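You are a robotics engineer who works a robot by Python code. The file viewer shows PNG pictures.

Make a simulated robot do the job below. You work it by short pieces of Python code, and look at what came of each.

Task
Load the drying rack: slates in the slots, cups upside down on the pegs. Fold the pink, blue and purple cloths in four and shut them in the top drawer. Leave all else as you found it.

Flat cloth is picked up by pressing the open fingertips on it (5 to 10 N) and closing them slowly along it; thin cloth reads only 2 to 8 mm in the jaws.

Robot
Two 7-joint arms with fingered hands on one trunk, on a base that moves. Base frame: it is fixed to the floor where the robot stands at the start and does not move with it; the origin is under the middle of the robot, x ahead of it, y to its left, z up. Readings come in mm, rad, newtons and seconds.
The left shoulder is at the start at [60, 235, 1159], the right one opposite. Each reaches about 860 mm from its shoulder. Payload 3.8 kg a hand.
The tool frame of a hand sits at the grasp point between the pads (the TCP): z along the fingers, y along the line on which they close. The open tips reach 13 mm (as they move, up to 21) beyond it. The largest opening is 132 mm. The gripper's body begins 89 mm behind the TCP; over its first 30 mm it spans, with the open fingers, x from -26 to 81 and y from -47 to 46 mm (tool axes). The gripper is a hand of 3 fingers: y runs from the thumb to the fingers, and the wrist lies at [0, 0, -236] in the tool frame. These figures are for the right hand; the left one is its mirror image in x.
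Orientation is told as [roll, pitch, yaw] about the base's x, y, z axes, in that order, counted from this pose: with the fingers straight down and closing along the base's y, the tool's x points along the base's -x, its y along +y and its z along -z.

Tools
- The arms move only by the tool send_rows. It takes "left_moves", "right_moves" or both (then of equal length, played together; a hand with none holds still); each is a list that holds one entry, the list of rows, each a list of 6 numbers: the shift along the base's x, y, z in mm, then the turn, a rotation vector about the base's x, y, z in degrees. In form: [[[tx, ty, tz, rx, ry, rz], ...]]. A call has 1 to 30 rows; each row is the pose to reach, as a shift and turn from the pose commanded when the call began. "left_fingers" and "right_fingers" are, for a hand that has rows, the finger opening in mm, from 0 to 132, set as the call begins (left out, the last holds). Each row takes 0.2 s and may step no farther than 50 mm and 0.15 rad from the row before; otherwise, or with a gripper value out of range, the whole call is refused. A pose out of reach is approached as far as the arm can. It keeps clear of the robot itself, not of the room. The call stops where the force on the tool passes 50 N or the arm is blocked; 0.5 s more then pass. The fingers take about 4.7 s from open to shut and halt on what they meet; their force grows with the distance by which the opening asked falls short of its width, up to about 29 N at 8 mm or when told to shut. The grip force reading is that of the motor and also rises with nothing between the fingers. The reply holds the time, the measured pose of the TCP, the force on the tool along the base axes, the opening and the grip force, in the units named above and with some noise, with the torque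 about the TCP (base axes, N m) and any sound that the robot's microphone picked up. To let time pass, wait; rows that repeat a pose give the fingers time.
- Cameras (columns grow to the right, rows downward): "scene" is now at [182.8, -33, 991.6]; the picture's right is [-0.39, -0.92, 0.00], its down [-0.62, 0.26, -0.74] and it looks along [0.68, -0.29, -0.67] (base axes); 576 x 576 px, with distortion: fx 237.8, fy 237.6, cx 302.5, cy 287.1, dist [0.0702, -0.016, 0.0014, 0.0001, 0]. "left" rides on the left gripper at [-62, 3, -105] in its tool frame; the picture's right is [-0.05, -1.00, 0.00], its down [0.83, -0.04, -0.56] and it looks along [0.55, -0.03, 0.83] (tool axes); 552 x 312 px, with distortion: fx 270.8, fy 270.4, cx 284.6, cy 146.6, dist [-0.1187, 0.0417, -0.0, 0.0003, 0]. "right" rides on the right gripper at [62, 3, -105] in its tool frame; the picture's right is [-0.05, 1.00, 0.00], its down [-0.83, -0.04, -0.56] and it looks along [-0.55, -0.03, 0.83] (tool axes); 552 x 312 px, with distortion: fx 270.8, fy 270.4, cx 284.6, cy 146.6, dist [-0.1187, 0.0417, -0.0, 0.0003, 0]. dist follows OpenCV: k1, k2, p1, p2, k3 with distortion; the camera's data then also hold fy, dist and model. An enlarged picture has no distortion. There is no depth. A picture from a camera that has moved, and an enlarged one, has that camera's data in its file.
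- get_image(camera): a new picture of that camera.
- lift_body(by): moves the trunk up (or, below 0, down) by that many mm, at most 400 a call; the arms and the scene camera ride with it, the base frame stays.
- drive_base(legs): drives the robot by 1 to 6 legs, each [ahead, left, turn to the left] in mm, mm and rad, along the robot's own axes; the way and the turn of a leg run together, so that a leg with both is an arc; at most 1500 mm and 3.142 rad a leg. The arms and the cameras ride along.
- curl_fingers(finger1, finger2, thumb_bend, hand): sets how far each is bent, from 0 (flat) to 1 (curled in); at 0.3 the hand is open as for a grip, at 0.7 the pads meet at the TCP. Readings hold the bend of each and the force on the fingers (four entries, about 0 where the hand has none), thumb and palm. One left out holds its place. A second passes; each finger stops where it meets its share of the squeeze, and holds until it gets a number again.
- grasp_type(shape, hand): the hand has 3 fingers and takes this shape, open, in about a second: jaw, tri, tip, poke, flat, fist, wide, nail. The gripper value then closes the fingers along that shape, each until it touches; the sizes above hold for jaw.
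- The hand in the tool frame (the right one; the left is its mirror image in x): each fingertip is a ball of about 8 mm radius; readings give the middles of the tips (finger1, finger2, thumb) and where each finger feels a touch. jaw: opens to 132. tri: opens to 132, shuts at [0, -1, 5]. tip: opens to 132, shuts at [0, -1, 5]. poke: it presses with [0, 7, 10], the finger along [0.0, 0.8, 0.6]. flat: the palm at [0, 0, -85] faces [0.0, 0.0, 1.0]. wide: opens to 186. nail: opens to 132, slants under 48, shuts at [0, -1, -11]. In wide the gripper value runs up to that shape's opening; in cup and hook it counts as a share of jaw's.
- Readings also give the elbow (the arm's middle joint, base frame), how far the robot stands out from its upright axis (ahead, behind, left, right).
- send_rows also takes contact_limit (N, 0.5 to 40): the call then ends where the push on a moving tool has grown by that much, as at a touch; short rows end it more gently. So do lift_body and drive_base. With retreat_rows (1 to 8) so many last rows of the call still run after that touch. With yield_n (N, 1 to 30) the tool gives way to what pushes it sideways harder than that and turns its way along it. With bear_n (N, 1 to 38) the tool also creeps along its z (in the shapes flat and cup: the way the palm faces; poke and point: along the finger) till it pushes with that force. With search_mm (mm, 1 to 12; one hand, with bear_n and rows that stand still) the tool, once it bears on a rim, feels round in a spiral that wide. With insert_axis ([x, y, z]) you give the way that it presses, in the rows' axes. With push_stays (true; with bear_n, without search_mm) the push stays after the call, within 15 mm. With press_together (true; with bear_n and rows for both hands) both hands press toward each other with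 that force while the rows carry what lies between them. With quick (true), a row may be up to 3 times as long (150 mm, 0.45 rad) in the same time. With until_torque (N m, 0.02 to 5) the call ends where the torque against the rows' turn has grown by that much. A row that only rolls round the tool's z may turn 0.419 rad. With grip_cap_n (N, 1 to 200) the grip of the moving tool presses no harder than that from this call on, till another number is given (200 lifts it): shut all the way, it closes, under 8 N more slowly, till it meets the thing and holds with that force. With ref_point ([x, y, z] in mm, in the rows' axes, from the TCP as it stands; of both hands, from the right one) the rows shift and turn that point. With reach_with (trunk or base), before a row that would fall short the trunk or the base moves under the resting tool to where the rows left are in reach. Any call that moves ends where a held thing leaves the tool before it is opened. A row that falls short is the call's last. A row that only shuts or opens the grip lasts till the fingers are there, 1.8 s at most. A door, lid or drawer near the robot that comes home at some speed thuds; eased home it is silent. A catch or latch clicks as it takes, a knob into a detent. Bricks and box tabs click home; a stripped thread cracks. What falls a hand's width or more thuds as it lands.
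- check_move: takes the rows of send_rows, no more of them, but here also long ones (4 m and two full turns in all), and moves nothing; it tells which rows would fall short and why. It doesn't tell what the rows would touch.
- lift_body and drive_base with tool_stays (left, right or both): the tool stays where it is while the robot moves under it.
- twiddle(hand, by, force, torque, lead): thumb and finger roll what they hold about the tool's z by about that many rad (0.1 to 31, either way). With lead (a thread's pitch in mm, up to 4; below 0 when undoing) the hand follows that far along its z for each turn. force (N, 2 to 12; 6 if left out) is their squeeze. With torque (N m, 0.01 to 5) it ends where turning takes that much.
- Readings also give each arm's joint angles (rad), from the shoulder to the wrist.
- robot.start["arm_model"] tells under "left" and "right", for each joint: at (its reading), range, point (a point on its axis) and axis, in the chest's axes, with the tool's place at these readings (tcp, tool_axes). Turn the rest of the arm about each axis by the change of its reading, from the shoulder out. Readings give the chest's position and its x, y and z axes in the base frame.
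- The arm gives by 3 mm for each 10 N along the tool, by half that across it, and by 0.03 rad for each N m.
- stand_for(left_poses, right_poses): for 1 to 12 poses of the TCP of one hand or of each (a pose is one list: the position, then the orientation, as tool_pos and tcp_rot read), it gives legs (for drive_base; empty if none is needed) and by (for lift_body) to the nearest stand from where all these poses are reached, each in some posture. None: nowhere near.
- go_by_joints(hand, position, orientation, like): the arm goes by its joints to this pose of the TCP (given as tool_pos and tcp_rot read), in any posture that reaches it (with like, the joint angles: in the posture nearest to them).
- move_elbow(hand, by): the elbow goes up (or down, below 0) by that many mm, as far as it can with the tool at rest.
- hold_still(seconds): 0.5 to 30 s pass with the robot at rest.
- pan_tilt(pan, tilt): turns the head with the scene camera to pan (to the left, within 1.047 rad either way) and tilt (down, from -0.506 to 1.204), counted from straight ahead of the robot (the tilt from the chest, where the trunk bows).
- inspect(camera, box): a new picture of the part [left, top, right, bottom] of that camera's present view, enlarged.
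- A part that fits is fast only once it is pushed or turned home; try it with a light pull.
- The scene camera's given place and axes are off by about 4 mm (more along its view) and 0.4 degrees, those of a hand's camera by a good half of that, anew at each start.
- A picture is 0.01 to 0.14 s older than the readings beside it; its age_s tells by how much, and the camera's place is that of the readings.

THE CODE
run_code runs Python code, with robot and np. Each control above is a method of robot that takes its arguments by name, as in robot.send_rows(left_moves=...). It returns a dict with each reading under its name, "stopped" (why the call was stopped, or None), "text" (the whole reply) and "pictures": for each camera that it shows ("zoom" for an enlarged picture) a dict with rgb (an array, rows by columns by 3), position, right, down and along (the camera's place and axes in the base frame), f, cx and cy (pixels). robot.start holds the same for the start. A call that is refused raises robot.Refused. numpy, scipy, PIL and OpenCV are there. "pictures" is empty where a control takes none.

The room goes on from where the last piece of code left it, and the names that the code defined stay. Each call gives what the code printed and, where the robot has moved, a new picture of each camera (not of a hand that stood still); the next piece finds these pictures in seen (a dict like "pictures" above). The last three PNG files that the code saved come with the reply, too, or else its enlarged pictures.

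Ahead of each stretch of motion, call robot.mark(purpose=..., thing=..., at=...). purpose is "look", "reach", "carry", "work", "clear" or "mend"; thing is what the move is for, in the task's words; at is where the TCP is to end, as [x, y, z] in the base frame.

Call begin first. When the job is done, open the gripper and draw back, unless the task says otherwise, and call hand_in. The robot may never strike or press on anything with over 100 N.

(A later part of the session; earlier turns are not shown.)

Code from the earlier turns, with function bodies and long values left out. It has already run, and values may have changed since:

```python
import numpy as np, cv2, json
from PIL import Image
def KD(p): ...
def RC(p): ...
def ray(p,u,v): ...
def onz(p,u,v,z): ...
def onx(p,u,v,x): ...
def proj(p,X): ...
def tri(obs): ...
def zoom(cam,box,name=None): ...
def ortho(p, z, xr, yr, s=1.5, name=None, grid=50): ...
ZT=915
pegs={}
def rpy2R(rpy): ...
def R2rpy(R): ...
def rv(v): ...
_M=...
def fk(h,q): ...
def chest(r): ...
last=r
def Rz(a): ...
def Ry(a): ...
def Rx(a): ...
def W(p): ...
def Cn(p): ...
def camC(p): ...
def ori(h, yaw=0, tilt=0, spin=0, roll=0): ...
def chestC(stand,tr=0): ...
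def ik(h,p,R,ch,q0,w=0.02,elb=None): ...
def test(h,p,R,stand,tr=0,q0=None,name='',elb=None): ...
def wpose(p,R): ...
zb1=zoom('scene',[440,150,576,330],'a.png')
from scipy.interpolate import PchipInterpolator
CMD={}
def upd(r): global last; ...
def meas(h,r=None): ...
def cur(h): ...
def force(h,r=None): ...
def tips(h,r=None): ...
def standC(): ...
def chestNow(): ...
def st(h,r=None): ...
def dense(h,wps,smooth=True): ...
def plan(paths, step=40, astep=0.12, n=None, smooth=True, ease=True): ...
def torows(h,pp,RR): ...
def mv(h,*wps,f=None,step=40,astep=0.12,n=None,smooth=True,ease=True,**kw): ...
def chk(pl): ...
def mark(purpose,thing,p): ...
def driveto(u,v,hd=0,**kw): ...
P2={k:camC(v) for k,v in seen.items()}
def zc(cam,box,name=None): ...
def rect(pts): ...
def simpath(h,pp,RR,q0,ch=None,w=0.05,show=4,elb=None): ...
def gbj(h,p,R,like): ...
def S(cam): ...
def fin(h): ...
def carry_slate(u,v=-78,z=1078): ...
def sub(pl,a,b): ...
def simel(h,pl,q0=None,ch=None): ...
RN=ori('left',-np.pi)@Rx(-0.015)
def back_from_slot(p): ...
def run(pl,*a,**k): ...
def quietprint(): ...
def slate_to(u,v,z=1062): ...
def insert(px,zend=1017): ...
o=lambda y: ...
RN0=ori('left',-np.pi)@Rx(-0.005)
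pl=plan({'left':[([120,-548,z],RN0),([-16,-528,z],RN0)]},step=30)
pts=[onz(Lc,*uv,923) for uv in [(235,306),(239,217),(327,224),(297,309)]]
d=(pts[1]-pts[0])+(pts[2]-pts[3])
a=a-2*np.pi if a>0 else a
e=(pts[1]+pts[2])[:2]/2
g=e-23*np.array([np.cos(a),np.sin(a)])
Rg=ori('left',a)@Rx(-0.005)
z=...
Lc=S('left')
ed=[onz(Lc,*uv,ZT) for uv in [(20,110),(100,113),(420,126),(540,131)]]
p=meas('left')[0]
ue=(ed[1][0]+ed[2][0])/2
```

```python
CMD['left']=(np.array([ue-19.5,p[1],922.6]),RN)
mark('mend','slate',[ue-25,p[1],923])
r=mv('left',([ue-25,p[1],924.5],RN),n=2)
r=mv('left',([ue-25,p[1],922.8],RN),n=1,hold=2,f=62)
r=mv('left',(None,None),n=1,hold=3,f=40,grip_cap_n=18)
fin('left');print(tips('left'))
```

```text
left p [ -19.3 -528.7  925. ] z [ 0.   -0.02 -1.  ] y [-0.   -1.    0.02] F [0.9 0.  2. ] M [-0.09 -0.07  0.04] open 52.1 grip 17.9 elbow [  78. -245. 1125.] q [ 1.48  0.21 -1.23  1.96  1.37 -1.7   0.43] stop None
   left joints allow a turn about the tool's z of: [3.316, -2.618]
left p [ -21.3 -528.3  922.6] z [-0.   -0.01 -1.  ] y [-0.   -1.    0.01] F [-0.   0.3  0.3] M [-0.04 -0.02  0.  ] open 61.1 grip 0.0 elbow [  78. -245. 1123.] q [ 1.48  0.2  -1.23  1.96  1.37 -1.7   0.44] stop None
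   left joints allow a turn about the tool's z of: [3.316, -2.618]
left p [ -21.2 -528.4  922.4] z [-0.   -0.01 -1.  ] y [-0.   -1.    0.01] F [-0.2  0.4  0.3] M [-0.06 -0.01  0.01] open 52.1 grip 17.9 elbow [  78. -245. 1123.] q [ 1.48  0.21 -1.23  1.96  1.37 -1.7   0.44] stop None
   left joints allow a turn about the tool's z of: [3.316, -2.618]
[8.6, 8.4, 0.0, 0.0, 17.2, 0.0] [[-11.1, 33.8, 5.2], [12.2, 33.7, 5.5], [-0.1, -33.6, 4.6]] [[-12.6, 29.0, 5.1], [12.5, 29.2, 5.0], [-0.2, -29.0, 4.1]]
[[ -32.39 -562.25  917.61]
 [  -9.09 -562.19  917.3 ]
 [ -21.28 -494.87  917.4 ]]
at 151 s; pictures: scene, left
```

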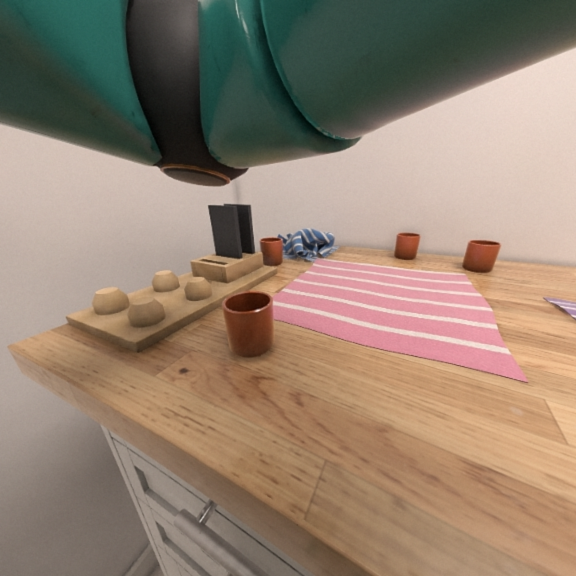

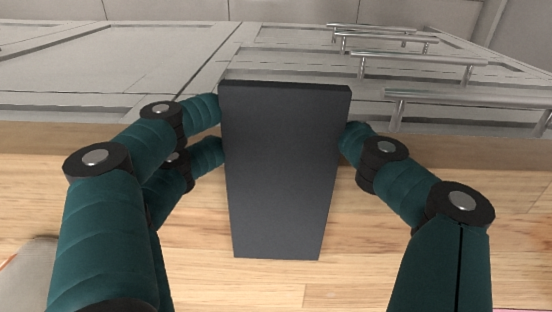

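```python
pl=slate_to(225.3,-68.3)
E,Q,er=simel('left',pl);print(len(E),E[:,1].max(),E[-1],Q[-1],Q[:,3].max(),er,E[:,2].min());print(E[::4].round(0))
t=chk(pl)
if 'every row' in t and E[:,1].max()<100:
    mark('carry','slate',[225.3,-68.3,1021])
    r=run(sub(pl,0,4));fin('left')
    if last['left_grasp_force']>12 and not r['stopped']:
        r=run(sub(pl,4,99));fin('left')
        b1=zc('left',[220,220,340,290],'a.png');b3=zc('scene',[187,232,247,292],'b.png')
```

```text
33 11.523617862383901 [-264.84   -3.16  917.78] [-0.02  0.6   0.19  2.33  0.2  -0.65  2.03] 2.4431835698470477 0.000369993444482078 911.8679701939525
[[  80. -245. 1132.]
 [  87. -192. 1151.]
 [  80. -130. 1151.]
 [  58.  -71. 1131.]
 [  27.  -26. 1105.]
 [ -22.   10. 1060.]
 [ -78.   -9.  974.]
 [-211.  -16.  912.]
 [-265.   -3.  918.]]
every row is in reach
left fingertips at the last pose, as now bent (base frame): [[694.0, 76.0, 1074.0], [694.0, 76.0, 1050.0], [683.0, 9.0, 1062.0]]
left p [  65.3 -508.2  971.2] z [-0.03 -0.03 -1.  ] y [ 0.37 -0.93  0.02] F [-0.1  0.2 -1.7] M [-0.04  0.04  0.  ] open 51.8 grip 18.3 elbow [  88. -205. 1166.] q [ 1.56  0.36 -1.14  1.8   1.52 -1.68  0.53] stop None
   left joints allow a turn about the tool's z of: [3.491, -2.443]
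[8.7, 8.2, 0.0, 0.0, 17.0, 0.0] [[-11.1, 33.8, 5.2], [12.2, 33.7, 5.5], [-0.1, -33.6, 4.6]] [[-12.1, 29.0, 5.5], [12.4, 29.7, 5.4], [-0.4, -28.1, 3.4]]
left p [ 224.4  -68.4 1061.9] z [1.   0.   0.01] y [ 0.  1. -0.] F [ 0.1  0.9 -1.4] M [ 0.01  0.06 -0.15] open 51.8 grip 18.2 elbow [-270.   27.  943.] q [-0.05  0.73  0.13  2.33  0.04 -0.62  2.27] stop None
   left joints allow a turn about the tool's z of: [6.283, -1.92]
[8.6, 8.4, 0.1, 0.0, 17.0, 0.0] [[-11.1, 33.8, 5.2], [12.2, 33.7, 5.5], [-0.1, -33.6, 4.6]] [[-12.0, 29.0, 4.6], [11.7, 28.4, 5.1], [0.4, -27.8, 4.4]]
at 158 s; pictures: scene, left, a.png, b.png
```

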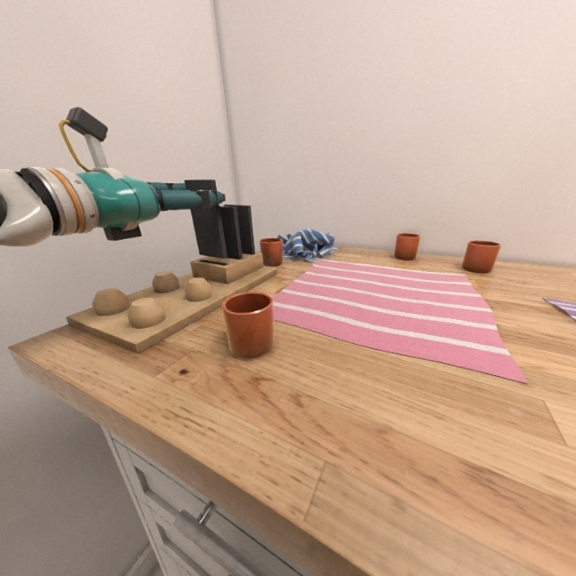

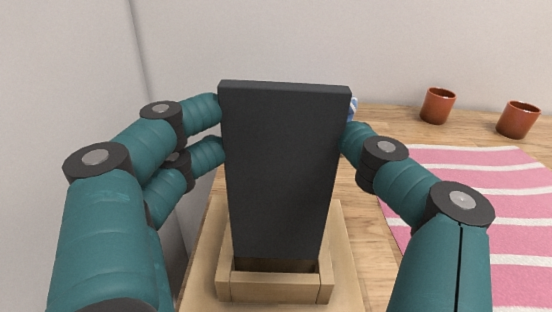

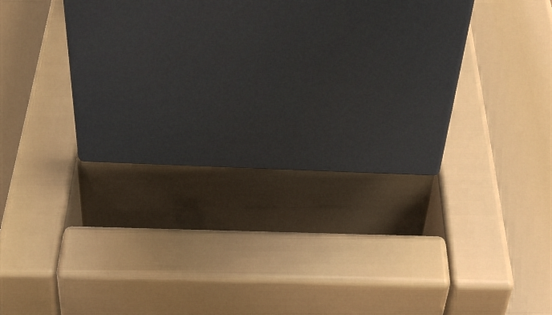

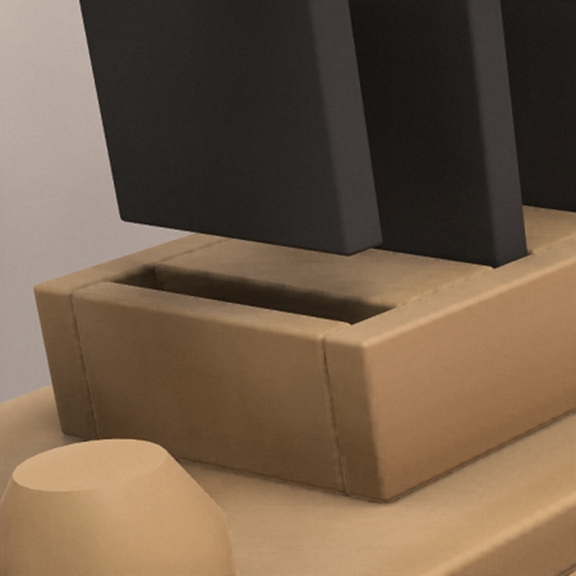

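```python
insert([((78,160),(121,220)),((439,174),(347,255)),((65,227),(104,280)),((445,237),(353,324))])
```

```text
[[ 229.81  -41.87  965.71]
 [ 229.38  -98.19  965.78]
 [ 225.05  -40.12  955.24]
 [ 226.17 -100.33  954.21]]
[ -2.18  -0.2  -11.02]
   left joints allow a turn about the tool's z of: [6.283, -1.92]
left p [ 222.6  -68.5 1022.2] z [1.   0.   0.01] y [-0.  1.  0.] F [ 0.   1.1 -1.2] M [ 0.02  0.08 -0.17] open 51.8 grip 18.2 elbow [-288.    3.  925.] q [-0.09  0.64  0.1   2.26 -0.02 -0.5   2.23] stop stopped in row 8 (left hand): the force on the tool changed by as much as was asked; the commanded pose now lies on the row's line, as far along as the tool got
   left joints allow a turn about the tool's z of: [6.283, -2.094] | stopped in row 8 (left hand): the force on the tool changed by as much as was asked; the commanded pose now lies on the row's line, as far along as the tool got
[8.7, 8.4, 0.0, 0.1, 17.1, 0.0] [[-11.1, 33.8, 5.2], [12.2, 33.7, 5.5], [-0.1, -33.6, 4.6]] [[-13.0, 28.9, 4.6], [12.0, 29.3, 5.5], [0.1, -28.4, 3.7]]
at 162 s; pictures: scene, left
```

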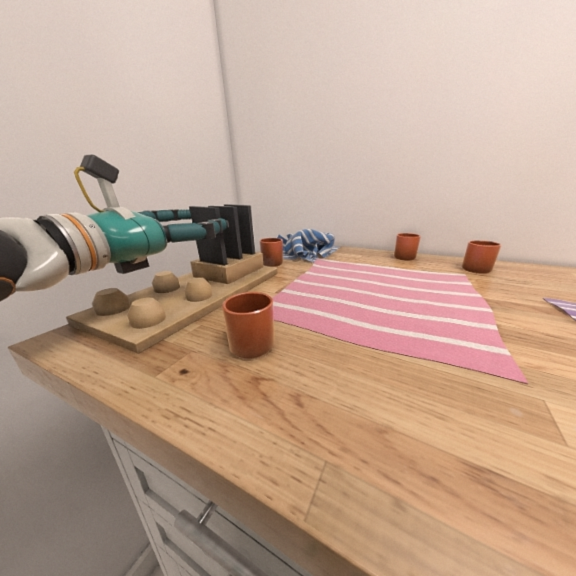

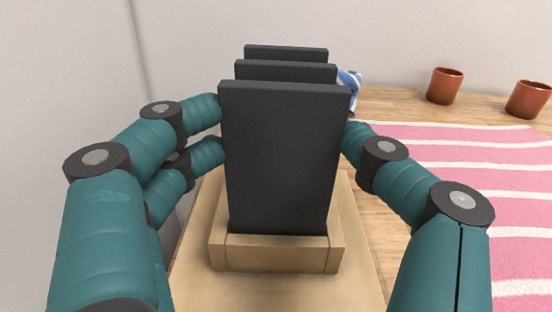

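```python
def boxd(P,lo,hi): return np.linalg.norm(np.maximum(0,np.maximum(np.array(lo)-P,P-np.array(hi))),axis=-1)
OBS={'bottle':([77,-742,915],[170,-680,1060]),'bottletop':([80,-735,1060],[175,-695,1190]),'counter':([0,-2000,870],[630,0,917]),'wall':([-2000,184,0],[700,400,3000]),'back':([625,-2000,0],[700,400,3000]),'slates':([218,-100,915],[312,-38,1045]),'cab':([20,-2000,0],[630,0,880])}
def clear(pts,p,R,h):
    out={}
    segs=[(pts[1],pts[3],62,62),(pts[3],pts[5],58,45),(pts[5],p-R[:,2]*100,42,46)]
    cam=p+R@np.array([-66 if h=='left' else 66,0,-108]);segs.append((cam,cam,20,20))
    for n,(lo,hi) in OBS.items():
        m=1e9
        for a,b,r0,r1 in segs:
            t=np.linspace(0,1,12)[:,None];m=min(m,(boxd(a+(b-a)*t,lo,hi)-(r0+(r1-r0)*t[:,0])).min())
        out[n]=m
    k=min(out,key=out.get);return out[k],k
def sim(h,pl,q0=None,ch=None,verbose=0):
    ch=ch or chestNow();q=np.array(last[h+'_joint angles'] if q0 is None else q0,float);E=[];Q=[];er=0;mc=(1e9,'',0)
    for i,(p,R) in enumerate(zip(*pl[h])):
        q,e,pts=ik(h,p,R,ch,q,w=0.05);E.append(pts[3]);Q.append(q);er=max(er,e);c=clear(pts,p,R,h)
        if c[0]<mc[0]: mc=(c[0],c[1],i)
        if verbose and i%verbose==0: print('  ',i,q,pts[3].round(0),'%.0f %s e%.0f'%(*c,e))
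    Q=np.array(Q);rg=_M[h]['rng'];mar=np.minimum(Q-rg[:,0],rg[:,1]-Q).min(0)
    print(h,'rows',len(Q),'err %.1f'%er,'clear %.0f %s @%d'%mc,'min margin %.2f J%d'%(mar.min(),mar.argmin()+1),'maxstep %.2f'%(np.abs(np.diff(Q,axis=0)).max() if len(Q)>1 else 0),'end',q,E[-1].round(0))
    return q,er,mc[0]
def planfrom(h,start,wps,**k):
    old=CMD.get(h);CMD[h]=(np.array(start[0],float),start[1]);pl=plan({h:wps},**k)
    if old is None: CMD.pop(h)
    else: CMD[h]=old
    return pl
C1=(-235,-410,0.3);chC=chestC(C1)
TH=np.radians(58)
cups={'A':([116,-246],0.8),'B':([560,-368],0.3),'C':([526,-501],0.15),'D':([397,-97],1.25)}
def RgR(y): return ori('right',y,TH)
HP=np.array([290,-430,1080.]);ROLL=np.radians(105)
RHr=Rz(0.0)@Rx(ROLL)@ori('right',0,TH)
for n,(c,y) in cups.items():
    for like in ([1.4,1.2,-1.2,1.2,-1.5,0.6,-0.8],[1.4,1.2,-1.2,1.2,1.6,-0.6,2.3]):
        for el in (1100,1200,1300):
            q,e,pts=ik('right',[*c,952],RgR(y),chC,like,elb=el);print(n,'e%.0f'%e,q,pts[3].round(0),'%.0f %s'%clear(pts,np.array([*c,952]),RgR(y),'right'))
for like in ([1.4,1.2,-1.2,1.2,-1.5,0.6,-0.8],[1.4,1.2,-1.2,1.2,1.6,-0.6,2.3],[0.5,0.8,0,1.8,0,0.6,0]):
    for el in (950,1100,1200,1300):
        q,e,pts=ik('right',HP,RHr,chC,like,elb=el);print('H e%.0f'%e,q,pts[3].round(0),'%.0f %s'%clear(pts,HP,RHr,'right'))
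```

```text
A e3 [ 2.07  0.38 -2.09  2.34 -2.84  1.36  0.85] [ 136. -497. 1306.] 42 counter
A e2 [ 2.14  0.33 -2.15  2.34 -2.84  1.33  0.95] [ 122. -481. 1322.] 42 counter
A e2 [ 2.24  0.26 -2.22  2.34 -2.84  1.29  1.09] [  98. -458. 1342.] 42 counter
A e0 [ 1.15  0.55 -1.36  2.36  0.1  -1.56  2.98] [ 150. -632. 1052.] -14 bottle
A e0 [ 1.15  0.55 -1.35  2.36  0.1  -1.56  2.98] [ 150. -632. 1052.] -14 bottle
A e0 [ 1.15  0.55 -1.35  2.36  0.1  -1.56  2.98] [ 150. -632. 1052.] -14 bottle
B e0 [ 1.25  0.65 -1.01  1.08 -2.67  0.78 -0.59] [ 168. -647. 1100.] -14 bottletop
B e0 [ 1.62  0.71 -1.82  1.09 -2.48  0.55 -0.03] [ 182. -627. 1200.] 6 bottletop
B e0 [ 1.91  0.5  -2.55  1.07 -2.57  0.31  0.74] [ 168. -553. 1260.] 42 counter
B e0 [ 1.25  0.65 -1.01  1.08  0.47 -0.78  2.55] [ 168. -647. 1100.] -14 bottletop
B e0 [ 1.54  0.72 -1.64  1.09  0.64 -0.61  2.98] [ 182. -637. 1179.] -4 bottletop
B e0 [ 1.54  0.72 -1.64  1.09  0.64 -0.61  2.98] [ 182. -637. 1179.] -4 bottletop
C e0 [ 1.05  0.97 -0.95  1.49 -2.74  0.93 -0.4 ] [ 139. -762. 1100.] -58 bottletop
C e0 [ 1.48  1.07 -1.64  1.5  -2.68  0.77  0.06] [ 160. -746. 1200.] -56 bottletop
C e0 [ 1.96  0.83 -2.51  1.49 -2.81  0.55  0.85] [ 167. -652. 1298.] 33 bottletop
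C e0 [ 1.05  0.97 -0.95  1.49  0.4  -0.93  2.74] [ 139. -762. 1100.] -58 bottletop
C e0 [ 1.26  1.05 -1.31  1.5   0.45 -0.85  2.98] [ 152. -760. 1154.] -60 bottletop
C e0 [ 1.27  1.05 -1.31  1.5   0.45 -0.85  2.98] [ 152. -760. 1155.] -60 bottletop
D e0 [ 1.37  0.27 -0.96  0.76 -1.59  0.58 -2.07] [ 148. -520. 1100.] 42 counter
D e0 [ 1.75  0.29 -2.06  0.76  0.27  0.29 -2.9 ] [ 153. -494. 1196.] 42 counter
D e0 [ 1.77  0.28 -2.12  0.76  0.4   0.29 -2.98] [ 151. -490. 1200.] 42 counter
D e0 [ 1.37  0.27 -0.96  0.76  1.55 -0.58  1.08] [ 148. -520. 1100.] 42 counter
D e0 [ 1.67  0.32 -1.82  0.76  2.84 -0.29  0.59] [ 158. -507. 1178.] 42 counter
D e0 [ 1.67  0.32 -1.83  0.76  2.84 -0.29  0.59] [ 158. -507. 1178.] 42 counter
H e0 [ 0.3   0.78 -0.46  2.36 -0.49 -0.76 -1.78] [ -11. -815.  950.] -27 counter
H e0 [ 0.81  1.21 -1.12  2.38 -0.7  -1.13 -1.13] [  84. -845. 1100.] -52 bottletop
H e0 [ 1.4   1.25 -1.81  2.38 -0.72 -1.39 -0.81] [ 131. -805. 1200.] -54 bottletop
H e0 [ 1.94  0.97 -2.49  2.36 -0.59 -1.72 -0.4 ] [ 159. -697. 1299.] 1 bottletop
H e0 [ 0.3   0.78 -0.46  2.36  2.66  0.76  1.36] [ -11. -815.  950.] -27 counter
H e0 [ 0.81  1.21 -1.12  2.38  2.44  1.13  2.01] [  84. -845. 1100.] -52 bottletop
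H e0 [ 1.39  1.25 -1.81  2.38  2.42  1.39  2.33] [ 131. -805. 1200.] -54 bottletop
H e0 [ 1.94  0.97 -2.49  2.36  2.55  1.72  2.74] [ 159. -697. 1299.] 1 bottletop
H e0 [ 0.3   0.78 -0.46  2.36 -0.49 -0.76 -1.78] [ -11. -815.  950.] -27 counter
H e0 [ 0.81  1.21 -1.12  2.38 -0.7  -1.13 -1.14] [  84. -845. 1100.] -52 bottletop
H e0 [ 1.39  1.25 -1.81  2.38 -0.72 -1.39 -0.81] [ 130. -805. 1199.] -53 bottletop
H e0 [ 1.94  0.97 -2.49  2.36 -0.59 -1.72 -0.4 ] [ 159. -697. 1299.] 1 bottletop
at 162 s; pictures: none, as the robot has not moved
```

```python
def margin(h,q):
    rg=_M[h]['rng'];m=np.minimum(q-rg[:,0],rg[:,1]-q);return m.min(),int(m.argmin())+1
def hand_over(HP,byaw,gam,th,bpitch=0):
    # cup bottom points along b (left, turned by byaw, raised by bpitch); gam=0: right hand from above
    B=Rz(byaw)@Rx(bpitch)
    Rr=B@Ry(-gam)@ori('right',-np.pi/2,th-np.pi/2)
    Rl=B@Ry(-gam)@Rx(-np.pi/2)@ori('left',-np.pi)
    b=B@np.array([0,1.,0]);return Rr,Rl,b
for stand in [(-235,-350,0.0),(-235,-370,0.2),(-240,-400,0.35)]:
    chC=chestC(stand);print('== stand',stand)
    for th in (0.8,1.0):
        for n,(c,y) in dict(A=([116,-246],0.6),B=([560,-368],0.25),C=([526,-501],0.05),D=([397,-97],1.2)).items():
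            R=ori('right',y,th);q,e,pts=ik('right',[*c,952],R,chC,[1.9,0.8,-2.3,1.3,0.6,-0.5,-2.3],elb=1290)
            print(th,n,'e%.0f'%e,q,pts[3].round(0),'%.0f %s'%clear(pts,np.array([*c,952]),R,'right'))
    for gam in (0,0.5,1.0):
        HP=np.array([260,-370,1040.]);Rr,Rl,b=hand_over(HP,0.2,gam,0.95,0.25)
        q,e,pts=ik('right',HP,Rr,chC,[1.9,0.8,-2.3,1.9,1.,-1,-1.5],elb=1300);print('  HR',gam,'e%.0f'%e,q,pts[3].round(0),'%.0f %s'%clear(pts,HP,Rr,'right'),Rr[:,2])
        q,e,pts=ik('left',HP+b*22,Rl,chC,[1.3,1.2,-1,1.9,1.5,-0.5,0.3],elb=1250);print('  HL',gam,'e%.0f'%e,q,pts[3].round(0),'%.0f %s'%clear(pts,HP+b*22,Rl,'left'),Rl[:,2])
    for n,X in pegs.items():
        p=np.array([*Cn(X)[:2],970]);R=ori('left',-2.7)
        q,e,pts=ik('left',p,R,chC,[1.6,1.6,-1.3,2.1,1.6,-1.2,0],elb=1380);print('  peg',n,'e%.0f'%e,q,pts[3].round(0),'%.0f %s'%clear(pts,p,R,'left'))
```

```text
== stand (-235, -350, 0.0)
0.8 A e0 [ 1.99  0.4  -1.83  2.26  0.6  -1.19 -2.64] [ 100. -552. 1290.] 59 counter
0.8 B e50 [ 1.93  0.24 -2.55  0.88  1.19 -0.13 -2.98] [ 105. -525. 1241.] 59 counter
0.8 C e19 [ 1.98  0.46 -2.55  1.1   1.2  -0.23 -2.98] [ 105. -586. 1278.] 59 counter
0.8 D e19 [ 1.75 -0.14 -1.89  0.2  -0.39  0.72 -2.44] [  64. -419. 1157.] 41 slates
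1.0 A e0 [ 2.04  0.29 -1.99  2.31  0.32 -1.36 -2.37] [  94. -516. 1290.] 43 counter
1.0 B e12 [ 1.84  0.19 -2.55  0.69  1.16 -0.13 -2.98] [ 106. -516. 1208.] 43 counter
1.0 C e0 [ 1.95  0.45 -2.55  1.12  0.58 -0.32 -2.39] [ 107. -585. 1267.] 43 counter
1.0 D e4 [ 1.7  -0.12 -2.06  0.22  0.12  0.61 -2.78] [  68. -432. 1141.] 43 counter
  HR 0 e0 [ 1.77  0.94 -1.7   1.43  2.76 -0.95 -2.98] [  72. -731. 1267.] 4 bottletop [-0.15  0.75 -0.64]
  HL 0 e0 [ 1.29  1.08 -1.29  1.8   2.84 -0.37 -1.47] [  28.  104. 1166.] 18 wall [ 0.19 -0.95 -0.25]
  HR 0.5 e0 [ 1.72  1.14 -1.67  1.87  2.42 -0.33 -2.98] [  35. -787. 1266.] -18 bottletop [ 0.24  0.8  -0.55]
  HL 0.5 e0 [ 1.69  1.08 -1.84  1.8   0.7   0.44  0.33] [  46.   78. 1250.] 19 slates [ 0.19 -0.95 -0.25]
  HR 1.0 e0 [ 1.91  1.09 -2.13  2.11 -0.9  -0.5   0.06] [  40. -766. 1300.] -20 bottletop [ 0.54  0.79 -0.28]
  HL 1.0 e0 [ 1.68  1.08 -1.84  1.8   0.69  0.44 -0.17] [  46.   78. 1250.] 19 slates [ 0.19 -0.95 -0.25]
  peg FL e0 [ 2.44  1.51 -2.55  2.29  1.79 -0.98 -0.23] [ -94.  140. 1367.] -18 wall
  peg FR e0 [ 2.33  1.31 -2.35  2.33  1.8  -0.93  0.01] [ -42.  100. 1380.] 22 wall
  peg RL e0 [ 2.34  1.3  -2.5   2.01  2.   -0.91 -0.42] [ -41.   99. 1379.] 17 slates
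  peg RR e0 [ 2.28  1.17 -2.33  2.05  1.98 -0.91 -0.21] [  -8.   68. 1379.] 18 slates
== stand (-235, -370, 0.2)
0.8 A e0 [ 1.98  0.47 -1.86  2.32  0.64 -1.32 -2.53] [ 139. -523. 1290.] 59 counter
0.8 B e28 [ 1.95  0.45 -2.55  1.03  1.19 -0.21 -2.98] [ 147. -535. 1266.] 59 counter
0.8 C e2 [ 2.01  0.7  -2.55  1.27  1.17 -0.32 -2.98] [ 144. -607. 1303.] 59 counter
0.8 D e0 [ 1.91  0.06 -2.55  0.58  0.49  0.54 -2.64] [ 111. -426. 1217.] 41 slates
1.0 A e0 [ 2.03  0.33 -2.02  2.36  0.41 -1.49 -2.27] [ 126. -480. 1290.] 43 counter
1.0 B e0 [ 1.9   0.42 -2.55  0.98  0.72 -0.26 -2.54] [ 149. -530. 1251.] 43 counter
1.0 C e0 [ 1.95  0.74 -2.48  1.39  0.49 -0.53 -2.39] [ 147. -623. 1290.] 43 counter
1.0 D e0 [ 1.8   0.25 -2.12  0.81  0.4   0.28 -2.98] [ 137. -478. 1207.] 43 counter
  HR 0 e0 [ 1.84  1.19 -1.86  1.66  2.83 -0.79 -2.98] [ 104. -753. 1294.] 16 bottletop [-0.15  0.75 -0.64]
  HL 0 e0 [ 1.39  0.84 -1.33  1.59  2.84 -0.53 -1.49] [  -9.   71. 1158.] 20 slates [ 0.19 -0.95 -0.25]
  HR 0.5 e0 [ 1.85  1.35 -1.91  2.05  2.41 -0.16 -2.9 ] [  72. -795. 1298.] -4 bottletop [ 0.24  0.8  -0.55]
  HL 0.5 e0 [ 1.76  0.83 -1.88  1.58  0.6   0.59  0.47] [  10.   42. 1250.] 19 slates [ 0.19 -0.95 -0.25]
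  HR 1.0 e0 [ 1.89  1.29 -2.18  2.27 -0.72 -0.6  -0.16] [  83. -781. 1300.] -25 bottletop [ 0.54  0.79 -0.28]
  HL 1.0 e0 [ 1.76  0.83 -1.88  1.58  0.6   0.59 -0.03] [  10.   42. 1250.] 19 slates [ 0.19 -0.95 -0.25]
  peg FL e0 [ 2.31  1.25 -2.38  2.11  1.94 -0.91 -0.42] [-117.   99. 1379.] 23 wall
  peg FR e0 [ 2.25  1.12 -2.22  2.16  1.91 -0.92 -0.18] [ -80.   72. 1380.] 50 wall
  peg RL e0 [ 2.25  1.04 -2.39  1.8   2.17 -0.9  -0.62] [ -64.   57. 1379.] 17 slates
  peg RR e0 [ 2.24  0.94 -2.27  1.85  2.13 -0.9  -0.42] [ -40.   30. 1379.] 18 slates
== stand (-240, -400, 0.35)
0.8 A e0 [ 1.97  0.5  -1.86  2.31  0.69 -1.38 -2.47] [ 157. -505. 1290.] 59 counter
0.8 B e18 [ 1.95  0.59 -2.55  1.11  1.19 -0.27 -2.98] [ 172. -546. 1279.] 59 counter
0.8 C e0 [ 1.94  0.94 -2.37  1.4   1.02 -0.51 -2.98] [ 170. -654. 1300.] 34 bottletop
0.8 D e0 [ 1.94  0.2  -2.55  0.75  0.52  0.42 -2.66] [ 133. -437. 1241.] 41 slates
1.0 A e0 [ 2.02  0.36 -2.02  2.34  0.49 -1.54 -2.22] [ 137. -462. 1290.] 43 counter
1.0 B e0 [ 1.92  0.57 -2.55  1.14  0.63 -0.36 -2.45] [ 173. -545. 1268.] 43 counter
1.0 C e0 [ 1.91  0.94 -2.39  1.52  0.49 -0.67 -2.48] [ 172. -656. 1290.] 28 bottletop
1.0 D e0 [ 1.78  0.41 -2.09  0.94  0.39  0.16 -2.98] [ 165. -495. 1217.] 43 counter
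  HR 0 e0 [ 1.85  1.34 -1.9   1.78  2.79 -0.69 -2.91] [ 129. -771. 1299.] 19 bottletop [-0.15  0.75 -0.64]
  HL 0 e0 [ 1.44  0.67 -1.33  1.36  2.84 -0.72 -1.52] [ -44.   26. 1152.] 20 slates [ 0.19 -0.95 -0.25]
  HR 0.5 e0 [ 1.86  1.48 -1.95  2.15  1.64 -0.11 -2.12] [ 102. -809. 1300.] -6 bottletop [ 0.24  0.8  -0.55]
  HL 0.5 e0 [ 1.81  0.64 -1.95  1.36  0.58  0.78  0.54] [ -22.   -6. 1250.] 19 slates [ 0.19 -0.95 -0.25]
  HR 1.0 e0 [ 1.9   1.38 -2.23  2.36 -0.61 -0.7  -0.27] [ 120. -786. 1300.] -27 bottletop [ 0.54  0.79 -0.28]
  HL 1.0 e0 [ 1.81  0.64 -1.95  1.36  0.58  0.78  0.04] [ -22.   -6. 1250.] 19 slates [ 0.19 -0.95 -0.25]
  peg FL e0 [ 2.25  1.07 -2.33  1.91  2.08 -0.9  -0.64] [-141.   53. 1379.] 69 wall
  peg FR e0 [ 2.23  0.97 -2.2   1.98  2.03 -0.91 -0.41] [-115.   32. 1379.] 90 slates
  peg RL e0 [ 2.25  0.81 -2.44  1.58  2.41 -0.88 -0.9 ] [ -82.   -3. 1379.] 17 slates
  peg RR e0 [ 2.25  0.74 -2.31  1.65  2.32 -0.89 -0.68] [ -68.  -22. 1379.] 18 slates
at 162 s; pictures: none, as the robot has not moved
```

```python
import itertools,time
t0=time.time();res=[]
for stand in [(-235,-375,0.25)]:
  chC=chestC(stand)
  for HPx,byaw,gam,bp in itertools.product([(300,-300,1090),(340,-330,1090),(260,-270,1100)],(-0.2,0.1),(0.8,1.2,1.57),(0.2,0.5)):
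    HP=np.array(HPx,float);Rr,Rl,b=hand_over(HP,byaw,gam,1.0,bp)
    q,e,pts=ik('right',HP,Rr,chC,[1.9,0.9,-2.3,1.9,-0.5,-0.8,-0.5],elb=1310);cr=clear(pts,HP,Rr,'right')
    pL=HP+b*22;ql,el,ptl=ik('left',pL,Rl,chC,[1.8,0.8,-1.9,1.4,0.3,0.8,0.2],elb=1280);cl=clear(ptl,pL,Rl,'left')
    res.append((min(cr[0],cl[0],60)-3*(e+el),HPx,byaw,gam,bp,q,pts[3].round(0),'%.0f %s'%cr,ql,ptl[3].round(0),'%.0f %s'%cl))
res.sort(key=lambda x:-x[0])
for x in res[:14]: print(*x[1:])
print(time.time()-t0)
```

```text
(340, -330, 1090) 0.1 1.57 0.5 [ 2.03  0.64 -2.55  2.02 -0.47 -1.69  0.08] [ 153. -572. 1307.] 67 counter [ 1.94  0.53 -2.03  0.86  0.29  1.11 -0.09] [  31.  -48. 1280.] 79 slates
(300, -300, 1090) -0.2 1.57 0.5 [ 2.12  0.32 -2.44  2.05  0.14 -1.95  0.08] [ 124. -466. 1309.] 67 counter [ 1.92  0.32 -2.55  0.45  0.74  1.67 -0.3 ] [  48.  -97. 1248.] 57 slates
(300, -300, 1090) -0.2 1.2 0.5 [ 2.    0.75 -2.15  2.22 -0.11 -1.56 -0.15] [ 153. -602. 1310.] 70 bottletop [ 1.92  0.32 -2.55  0.45  0.74  1.67  0.07] [  48.  -97. 1248.] 56 slates
(300, -300, 1090) 0.1 1.57 0.5 [ 2.06  0.51 -2.52  2.1  -0.35 -1.81  0.06] [ 146. -530. 1309.] 67 counter [ 1.87  0.76 -1.81  1.16  0.02  0.99 -0.  ] [   1.   19. 1280.] 54 slates
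(260, -270, 1100) 0.1 1.2 0.5 [ 1.97  0.87 -2.14  2.29 -0.38 -1.31 -0.17] [ 149. -641. 1310.] 52 bottletop [ 1.82  0.94 -1.69  1.38 -0.13  0.95  0.45] [ -34.   68. 1280.] 50 slates
(260, -270, 1100) -0.2 1.2 0.5 [ 2.01  0.65 -2.06  2.27 -0.   -1.68 -0.19] [ 151. -566. 1310.] 87 bottletop [ 1.9   0.67 -1.94  0.92  0.11  1.43  0.17] [  14.   -5. 1280.] 48 slates
(340, -330, 1090) 0.1 1.57 0.2 [ 1.99  0.87 -2.37  2.1  -0.55 -1.37 -0.36] [ 149. -646. 1310.] 50 bottletop [ 1.95  0.39 -2.55  0.83  1.11  1.36 -0.49] [  42.  -78. 1265.] 47 slates
(260, -270, 1100) 0.1 1.57 0.5 [ 2.07  0.46 -2.41  2.17 -0.28 -1.88 -0.04] [ 140. -509. 1310.] 77 counter [ 1.82  0.94 -1.69  1.38 -0.13  0.95  0.08] [ -34.   68. 1280.] 44 slates
(260, -270, 1100) -0.2 1.57 0.5 [ 1.71  0.54 -1.91  2.1  -0.32 -1.99 -0.62] [ 168. -554. 1208.] 67 bottletop [ 1.9   0.67 -1.94  0.92  0.11  1.43 -0.2 ] [  14.   -5. 1280.] 45 slates
(300, -300, 1090) 0.1 1.2 0.5 [ 1.97  0.96 -2.22  2.21 -0.51 -1.19 -0.07] [ 144. -669. 1310.] 42 bottletop [ 1.87  0.76 -1.81  1.16  0.02  0.99  0.37] [   1.   19. 1280.] 60 slates
(260, -270, 1100) -0.2 0.8 0.5 [ 1.94  0.97 -1.87  2.32  0.08 -1.14 -0.24] [ 144. -669. 1310.] 42 bottletop [ 1.9   0.67 -1.94  0.92  0.12  1.43  0.57] [  14.   -5. 1280.] 60 slates
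(300, -300, 1090) 0.1 1.57 0.2 [ 2.    0.77 -2.33  2.18 -0.45 -1.5  -0.43] [ 152. -612. 1310.] 65 bottletop [ 1.92  0.67 -2.21  1.13  0.75  1.17 -0.51] [  13.   -3. 1279.] 40 slates
(300, -300, 1090) 0.1 0.8 0.2 [ 1.9   1.2  -1.79  2.13  0.48 -0.51 -0.97] [ 118. -739. 1310.] 36 bottletop [ 1.92  0.67 -2.22  1.13  0.75  1.17  0.26] [  13.   -3. 1280.] 40 slates
(300, -300, 1090) 0.1 1.2 0.2 [ 1.94  1.06 -2.03  2.24 -0.21 -0.97 -0.56] [ 135. -700. 1310.] 35 bottletop [ 1.92  0.67 -2.22  1.13  0.75  1.17 -0.14] [  13.   -3. 1280.] 40 slates
3.7051684856414795
at 162 s; pictures: none, as the robot has not moved
```

```python
C1=(-228,-372,0.35);chC=chestC(C1);TH=1.0
HP=np.array([270,-285,1090.]);RHr,RHl,bH=hand_over(HP,0.05,1.1,TH,0.5)
qHr,e,pts=ik('right',HP,RHr,chC,[1.9,0.9,-2.3,1.9,-0.3,-1.2,-0.2],elb=1320);print('HR',e,qHr,pts[3].round(0),clear(pts,HP,RHr,'right'),pts[5])
qHl,e,pts=ik('left',HP+bH*22,RHl,chC,[1.8,0.8,-1.9,1.4,0.,0.9,0.3],elb=1270);print('HL',e,qHl,pts[3].round(0),clear(pts,HP+bH*22,RHl,'left'))
cups={'A':([117,-246],1.4),'B':([560,-368],0.3),'C':([526,-501],0.1),'D':([397,-97],1.45)}
QC={}
for n,(c,y) in cups.items():
    R=ori('right',y,TH)
    for seed in ([1.9,0.8,-2.3,1.3,0.6,-0.5,-2.3],[1.9,0.8,-2.3,1.9,-0.6,-0.5,-1.3],[1.9,0.8,-2.3,1.0,-1.5,-0.5,-0.5]):
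        q,e,pts=ik('right',[*c,952],R,chC,seed,elb=1310)
        print(n,'e%.0f'%e,q,pts[3].round(0),pts[5].round(0),'%.0f %s'%clear(pts,np.array([*c,952]),R,'right'))
print(last['right_joint angles'],meas('right'))
```

```text
HR 8.874975829259252e-05 [ 2.    1.03 -2.24  2.4  -0.37 -1.31 -0.12] [ 171. -648. 1320.] (np.float64(52.34864465186426), 'bottletop') [ 100.77 -448.95 1107.95]
HL 0.0001300897624885981 [ 1.84  0.71 -1.71  1.16 -0.07  1.07  0.48] [ -21.   31. 1270.] (np.float64(51.22874163388218), 'slates')
A e0 [ 1.98  0.89 -2.31  2.4  -0.47 -0.69 -2.47] [ 181. -606. 1310.] [  83. -442. 1080.] 43 counter
A e0 [ 1.99  0.89 -2.31  2.4  -0.47 -0.69 -2.47] [ 181. -606. 1310.] [  83. -442. 1080.] 43 counter
A e0 [ 1.99  0.88 -2.31  2.4  -0.47 -0.69 -2.46] [ 180. -605. 1311.] [  83. -442. 1080.] 43 counter
B e0 [ 1.94  0.68 -2.55  1.27  0.36 -0.38 -2.27] [ 187. -548. 1283.] [ 370. -427. 1080.] 43 counter
B e0 [ 1.94  0.68 -2.55  1.27  0.36 -0.38 -2.27] [ 187. -548. 1283.] [ 370. -427. 1080.] 43 counter
B e0 [ 1.94  0.68 -2.55  1.27 -2.78  0.38  0.87] [ 187. -548. 1283.] [ 370. -427. 1080.] 43 counter
C e0 [ 1.98  0.98 -2.55  1.6   0.31 -0.61 -2.29] [ 177. -640. 1309.] [ 328. -521. 1080.] 43 counter
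C e0 [ 1.98  0.98 -2.55  1.6   0.31 -0.61 -2.29] [ 177. -640. 1309.] [ 328. -521. 1080.] 43 counter
C e0 [ 1.98  0.98 -2.55  1.6   0.31 -0.61 -2.29] [ 177. -640. 1309.] [ 328. -521. 1080.] 43 counter
D e0 [ 1.67  0.5  -1.9   0.86  0.06  0.47 -2.98] [ 189. -501. 1194.] [ 373. -294. 1080.] 43 counter
D e0 [ 1.88  0.33 -2.55  0.85 -2.07 -0.63 -0.32] [ 168. -449. 1234.] [ 373. -294. 1080.] 43 counter
D e0 [ 1.88  0.33 -2.55  0.85 -2.07 -0.63 -0.32] [ 168. -449. 1234.] [ 373. -294. 1080.] 43 counter
[0.787, 2.506, -1.148, 2.354, 2.051, -0.934, -1.518] (array([ -76.19, -914.42, 1001.8 ]), array([[-1.  , -0.  ,  0.01],
       [-0.  ,  1.  , -0.  ],
       [-0.01, -0.  , -1.  ]]))
at 162 s; pictures: none, as the robot has not moved
```

```python
def FKw(h,q,ch):
    p,R,pts,_=fk(h,q);c,C=ch;return C@p+c,C@R,(C@pts.T).T+c
def orth(R):
    U,_,V=np.linalg.svd(R);return U@V
def jwps(h,qs,ch=None,k=8,show=False):
    ch=ch or chestNow();qs=np.array(qs,float);T=np.arange(len(qs));f=PchipInterpolator(T,qs);out=[]
    for t in np.linspace(0,T[-1],k*T[-1]+1)[1:]:
        p,R,pts=FKw(h,f(t),ch);out.append((p,orth(R)))
        if show: print('   ',p.round(0),R[:,2],'el',pts[3].round(0),'wr',pts[5].round(0),'%.0f %s'%clear(pts,p,R,h))
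    return out
def simdrive(h,q,s0,s1):
    m=(1e9,'')
    for t in np.linspace(0,1,9):
        p,R,pts=FKw(h,q,chestC(np.array(s0)*(1-t)+np.array(s1)*t));c=clear(pts,p,R,h)
        if c[0]<m[0]: m=c
    print(h,'drive clear',m,'end',p.round(0))
pPre=np.array([125,-300,1030.]);RPre=ori('right',1.4,0.9)
qPre,e,pts=ik('right',pPre,RPre,chC,[1.98,0.89,-2.31,2.4,-0.47,-0.69,-2.47],elb=1370);print(qPre,e,pts[3])
simdrive('right',qPre,standC(),C1)
q0=np.array(last['right_joint angles'])
w=jwps('right',[q0,qPre],show=True,k=10)
```

```text
[ 2.43  1.09 -2.55  2.49 -0.53 -0.36 -2.26] 5.5528718138866 [ 111.88 -664.25 1412.63]
right drive clear (np.float64(29.886292190843776), 'bottletop') end [ 129. -298. 1030.]
    [ -37. -912.  972.] [ 0.12 -0.03 -0.99] el [-318. -934. 1364.] wr [ -65. -905. 1207.] 116 counter
    [  13. -893.  951.] [ 0.25 -0.03 -0.97] el [-294. -960. 1330.] wr [ -46. -885. 1180.] 86 counter
    [  67. -857.  943.] [ 0.39 -0.   -0.92] el [-259. -976. 1303.] wr [ -24. -856. 1161.] 73 counter
    [ 119. -806.  949.] [ 0.52  0.06 -0.85] el [-217. -982. 1286.] wr [  -4. -821. 1150.] 25 bottle
    [ 158. -742.  966.] [ 0.62  0.17 -0.76] el [-171. -977. 1282.] wr [  11. -782. 1146.] -29 bottle
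    [ 180. -672.  990.] [ 0.68  0.31 -0.67] el [-127. -962. 1290.] wr [  20. -744. 1148.] -46 bottle
    [ 182. -603. 1013.] [ 0.67  0.45 -0.59] el [ -88. -938. 1310.] wr [  23. -710. 1153.] -24 bottletop
    [ 164. -544. 1030.] [ 0.6   0.58 -0.55] el [ -60. -906. 1340.] wr [  22. -681. 1160.] 7 bottletop
    [ 135. -503. 1037.] [ 0.5   0.66 -0.56] el [ -43. -867. 1376.] wr [  18. -660. 1169.] 23 bottletop
    [ 103. -486. 1034.] [ 0.38  0.68 -0.62] el [ -41. -824. 1416.] wr [  13. -647. 1181.] 34 bottletop
at 162 s; pictures: none, as the robot has not moved
```

```python
CMD.pop('right',None)
def toC1(p,R,s0=None):
    s0=standC() if s0 is None else s0;d=C1[2]-s0[2]
    return Rz(d)@(np.array(p,float)-[s0[0],s0[1],0])+[C1[0],C1[1],0],Rz(d)@R
wp=[([-25,-800,1015],ori('right',0,0,-np.pi)),([-5,-660,1020],ori('right',0,0,-np.pi)),([80,-560,1025],ori('right',0.2,0.15,-2.9)),([220,-520,1030],ori('right',0.15,0.55,-1.6)),([330,-540,1040],ori('right',0.0,0.95,0))]
plR=plan({'right':wp},astep=0.135,step=45)
q,er,c=sim('right',plR,verbose=3)
simdrive('right',q,standC(),C1);print(toC1(*wp[-1])[0])
chk(sub(plR,0,20));
```

```text
0 [ 0.77  2.48 -1.07  2.38  2.04 -0.96 -1.43] [-321. -905. 1400.] 153 counter e0
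   3 [ 0.72  2.13 -0.59  2.49  1.95 -1.22 -0.83] [-249. -957. 1344.] 68 bottletop e0
   6 [-0.23  2.55  0.46  2.46  2.21 -0.86 -0.59] [-157. -849. 1436.] 45 bottletop e0
   9 [-1.13  2.55  1.51  2.25  1.8  -1.25 -0.48] [ -52. -868. 1330.] 71 bottletop e8
   12 [-1.13  2.55  1.5   2.2   1.68 -1.19 -0.85] [ -52. -868. 1329.] 64 bottletop e39
   15 [-1.13  2.55  1.47  2.18  1.55 -1.13 -1.17] [ -52. -868. 1329.] 58 bottletop e58
   18 [-1.13  2.55  1.44  2.16  1.42 -1.04 -1.49] [ -51. -868. 1328.] 48 bottletop e66
   21 [-1.13  2.55  1.39  2.12  1.3  -0.93 -1.81] [ -51. -869. 1326.] 34 bottletop e66
   24 [-1.13  2.55  1.37  2.11  1.2  -0.94 -2.12] [ -51. -869. 1326.] 29 bottletop e85
   27 [-1.13  2.55  1.34  2.09  1.07 -0.93 -2.42] [ -51. -869. 1325.] 21 bottletop e97
   30 [-1.13  2.55  1.3   2.08  0.93 -0.89 -2.7 ] [ -51. -870. 1324.] 11 bottletop e102
   33 [-1.13  2.55  1.25  2.05  0.78 -0.83 -2.97] [ -51. -871. 1323.] -3 bottletop e98
right rows 35 err 101.8 clear -7 bottletop @34 min margin 0.02 J1 maxstep 0.61 end [-1.13  2.55  1.23  2.06  0.72 -0.82 -2.98] [ -51. -871. 1322.]
right drive clear (np.float64(-10.677832849156012), 'bottletop') end [ 343. -346. 1064.]
[ 360.99 -273.16 1040.  ]
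right hand would fall short: row 10, 11, 12, 13, 14, 15, 16, 17, 18, 19, 20 (row 10: joint 1, 2 at its end (1 is at the shoulder); short by 6.0 mm and 0.017 rad; another posture of the arm reaches the last pose; with reach_with the robot looks for a place from which the rows are in reach)
right fingertips at the last pose, as now bent (base frame): [[529.0, -396.0, 990.0], [535.0, -372.0, 991.0], [659.0, -419.0, 1060.0]]
at 162 s; pictures: scene
```

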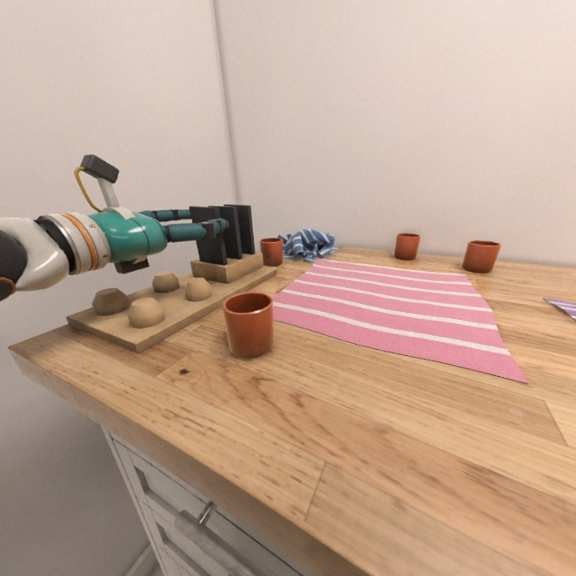

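```python
import io,contextlib
res=[]
for z1,u1,v1,t1 in itertools.product((960,1000),(-20,5),(-800,-740),(0,0.25)):
    wp=[([u1,v1,z1],ori('right',1.2,t1*0.5,-np.pi-1.2)),([u1+5,-650,(z1+1010)/2],ori('right',1.2,t1,-np.pi-1.2)),([80,-550,1025],ori('right',0.8,0.2+t1,-3.4)),([220,-510,1030],ori('right',0.4,0.65,-1.8)),([330,-540,1040],ori('right',0.0,0.95,0))]
    pl=plan({'right':wp},astep=0.135,step=45)
    f=io.StringIO()
    with contextlib.redirect_stdout(f): q,er,c=sim('right',pl)
    print((z1,u1,v1,t1),f.getvalue().strip())
```

```text
(960, -20, -800, 0) right rows 36 err 21.8 clear -48 bottletop @27 min margin 0.02 J6 maxstep 0.74 end [ 1.77  0.93 -1.64  1.96  0.68 -1.21 -2.98] [  50. -810. 1271.]
(960, -20, -800, 0.25) right rows 36 err 99.0 clear -7 bottletop @35 min margin 0.02 J1 maxstep 1.27 end [-1.13  2.55  1.23  2.06  0.72 -0.82 -2.98] [ -51. -871. 1322.]
(960, -20, -740, 0) right rows 36 err 98.9 clear -7 bottletop @35 min margin 0.02 J1 maxstep 0.73 end [-1.13  2.55  1.23  2.06  0.72 -0.82 -2.98] [ -51. -871. 1322.]
(960, -20, -740, 0.25) right rows 36 err 99.0 clear -7 bottletop @35 min margin 0.02 J1 maxstep 1.32 end [-1.13  2.55  1.23  2.06  0.72 -0.82 -2.98] [ -51. -871. 1322.]
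(960, 5, -800, 0) right rows 36 err 2.3 clear -49 bottletop @27 min margin 0.02 J6 maxstep 0.35 end [ 1.77  0.93 -1.64  1.96  0.68 -1.21 -2.98] [  50. -810. 1271.]
(960, 5, -800, 0.25) right rows 37 err 19.5 clear -53 bottletop @30 min margin 0.02 J6 maxstep 0.76 end [ 1.77  0.93 -1.64  1.96  0.68 -1.21 -2.98] [  50. -810. 1271.]
(960, 5, -740, 0) right rows 36 err 2.8 clear -48 bottletop @27 min margin 0.02 J6 maxstep 0.56 end [ 1.77  0.93 -1.64  1.96  0.68 -1.21 -2.98] [  50. -810. 1271.]
(960, 5, -740, 0.25) right rows 36 err 18.6 clear -53 bottletop @29 min margin 0.02 J6 maxstep 0.78 end [ 1.77  0.93 -1.64  1.96  0.68 -1.21 -2.98] [  50. -810. 1271.]
(1000, -20, -800, 0) right rows 36 err 19.5 clear -48 bottletop @27 min margin 0.02 J6 maxstep 0.68 end [ 1.77  0.93 -1.64  1.96  0.68 -1.21 -2.98] [  50. -810. 1271.]
(1000, -20, -800, 0.25) right rows 36 err 99.0 clear -7 bottletop @35 min margin 0.02 J1 maxstep 1.40 end [-1.13  2.55  1.23  2.06  0.72 -0.82 -2.98] [ -51. -871. 1322.]
(1000, -20, -740, 0) right rows 36 err 98.8 clear -7 bottletop @35 min margin 0.02 J1 maxstep 0.79 end [-1.13  2.55  1.23  2.06  0.72 -0.82 -2.98] [ -51. -871. 1322.]
(1000, -20, -740, 0.25) right rows 36 err 99.0 clear -7 bottletop @35 min margin 0.02 J1 maxstep 1.36 end [-1.13  2.55  1.23  2.06  0.72 -0.82 -2.98] [ -51. -871. 1322.]
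(1000, 5, -800, 0) right rows 36 err 0.3 clear -48 bottletop @27 min margin 0.02 J6 maxstep 0.40 end [ 1.77  0.93 -1.64  1.96  0.68 -1.21 -2.98] [  50. -810. 1271.]
(1000, 5, -800, 0.25) right rows 36 err 18.1 clear -53 bottletop @29 min margin 0.02 J6 maxstep 0.69 end [ 1.77  0.93 -1.64  1.96  0.68 -1.21 -2.98] [  50. -810. 1271.]
(1000, 5, -740, 0) right rows 36 err 0.5 clear -48 bottletop @27 min margin 0.02 J6 maxstep 0.33 end [ 1.77  0.93 -1.64  1.96  0.68 -1.21 -2.98] [  50. -810. 1271.]
(1000, 5, -740, 0.25) right rows 36 err 17.1 clear -53 bottletop @29 min margin 0.02 J6 maxstep 0.64 end [ 1.77  0.93 -1.64  1.96  0.68 -1.21 -2.98] [  50. -810. 1271.]
at 162 s; pictures: none, as the robot has not moved
```

```python
RNr=ori('right',0,0,-np.pi)
plR=plan({'right':[([0,-800,1000],RNr),([12,-630,1005],RNr)]},astep=0.135,step=35)
q,er,c=sim('right',plR,verbose=1)
chk(plR)
for el in (None,1380,1420):
    q2,e,pts=ik('right',[12,-630,1005],RNr,chestNow(),q,elb=el);print(el,q2,pts[3].round(0),e)
    simdrive('right',q2,standC(),C1)
    p1,R1,_=FKw('right',q2,chC)
    pl=planfrom('right',(p1,orth(R1)),[([200,-450,1030],ori('right',0.7,0.35,-2.4)),([350,-470,1040],ori('right',0.3,0.8,-0.9)),([450,-509,1000],ori('right',0.1,TH))],astep=0.135)
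    sim('right',pl,q2,chC)
```

```text
0 [ 0.77  2.46 -1.08  2.36  2.03 -0.95 -1.44] [-317. -908. 1397.] 149 counter e0
   1 [ 0.74  2.36 -0.94  2.37  1.99 -1.01 -1.27] [-295. -925. 1384.] 134 bottle e0
   2 [ 0.72  2.24 -0.81  2.38  1.95 -1.09 -1.1 ] [-271. -944. 1363.] 100 bottle e0
   3 [ 0.73  2.11 -0.7   2.4   1.89 -1.2  -0.93] [-245. -962. 1336.] 70 bottletop e0
   4 [ 0.77  1.96 -0.64  2.43  1.84 -1.32 -0.76] [-219. -975. 1304.] 47 bottletop e0
   5 [ 0.86  1.8  -0.62  2.46  1.8  -1.44 -0.59] [-183. -983. 1268.] 30 bottletop e0
   6 [ 0.96  1.63 -0.65  2.49  1.77 -1.56 -0.42] [-140. -979. 1236.] 25 bottletop e0
   7 [ 0.95  1.38 -0.55  2.49  1.74 -1.75 -0.25] [ -89. -961. 1181.] 24 bottletop e0
   8 [ 1.07  1.23 -0.63  2.49  1.72 -1.81 -0.1 ] [ -45. -933. 1166.] 37 bottletop e0
   9 [ 1.12  1.15 -0.67  2.48  1.72 -1.83 -0.03] [ -25. -916. 1161.] 35 bottletop e0
right rows 10 err 0.0 clear 24 bottletop @7 min margin 0.02 J4 maxstep 0.25 end [ 1.12  1.15 -0.67  2.48  1.72 -1.83 -0.03] [ -25. -916. 1161.]
every row is in reach
right fingertips at the last pose, as now bent (base frame): [[389.0, -406.0, 1000.0], [413.0, -410.0, 1000.0], [379.0, -555.0, 1001.0]]
None [ 1.12  1.15 -0.67  2.48  1.72 -1.83 -0.03] [ -25. -916. 1161.] 2.1650529753945724e-07
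right drive clear (np.float64(-62.0), 'bottletop') end [  92. -465. 1002.]
right rows 27 err 0.0 clear -62 bottletop @0 min margin 0.02 J7 maxstep 0.26 end [ 1.53  1.41 -1.66  2.    0.46 -0.99 -2.98] [ 134. -776. 1248.]
1380 [ 2.37  1.3  -2.18  2.49  1.86 -1.   -0.21] [ -68. -874. 1395.] 0.37267941706533875
right drive clear (np.float64(46.05842008651656), 'bottle') end [  92. -465. 1002.]
right rows 27 err 0.0 clear 39 bottletop @26 min margin 0.02 J4 maxstep 0.15 end [ 2.12  1.21 -2.48  1.98  0.37 -0.82 -2.49] [ 142. -705. 1343.]
1420 [ 2.5   1.23 -2.33  2.49  1.9  -0.9  -0.25] [ -74. -855. 1419.] 0.0006727981245336406
right drive clear (np.float64(46.27599000700029), 'bottle') end [  92. -465. 1002.]
right rows 27 err 0.0 clear 46 bottletop @26 min margin 0.02 J3 maxstep 0.15 end [ 2.16  1.17 -2.55  1.98  0.35 -0.8  -2.42] [ 142. -694. 1352.]
at 162 s; pictures: scene
```

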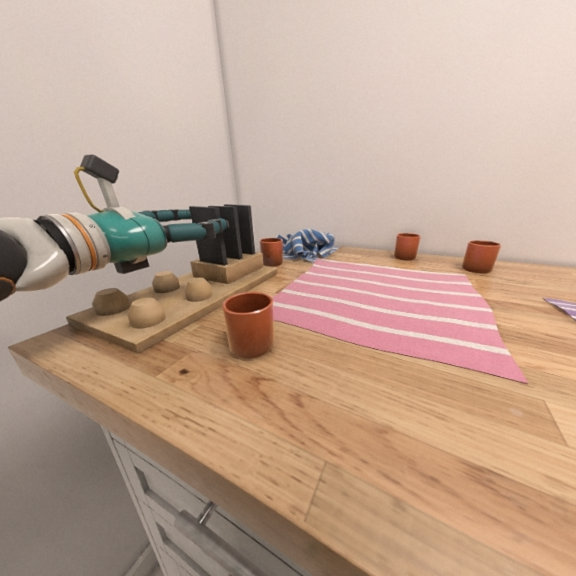

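```python
Image.fromarray(cv2.resize(P2['scene']['rgb'][100:220,410:530],None,fx=4.5,fy=4.5,interpolation=cv2.INTER_CUBIC)).save('a.png')
print(tri([(P2['scene'],490,116),(camC(zb1),378,62)]))
print([onx(P2['scene'],*uv,x) for uv,x in [((500,140),90),((500,140),100),((475,118),95),((436,150),190)]])
for v in (-700,-715,-730):
    p=P2['scene'];out=[]
    for uv in [(500,140),(473,140),(436,150),(478,180),(440,180)]:
        d=ray(p,*uv);out.append((p['position']+d*(v-p['position'][1])/d[1]).round(0))
    print(v,out)
```

```text
(array([  95.37, -707.88, 1184.07]), [2.1, 2.1])
[array([  90.  , -714.98, 1164.88]), array([ 100.  , -731.35, 1169.45]), array([  95.  , -685.61, 1179.59]), array([ 190.  , -757.62, 1187.47])]
-700 [array([  81., -700., 1161.]), array([ 103., -700., 1167.]), array([ 141., -700., 1169.]), array([  92., -700., 1132.]), array([ 130., -700., 1139.])]
-715 [array([  90., -715., 1165.]), array([ 114., -715., 1172.]), array([ 153., -715., 1174.]), array([ 102., -715., 1135.]), array([ 143., -715., 1142.])]
-730 [array([  99., -730., 1169.]), array([ 125., -730., 1177.]), array([ 166., -730., 1179.]), array([ 112., -730., 1137.]), array([ 155., -730., 1145.])]
at 162 s; pictures: a.png
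```

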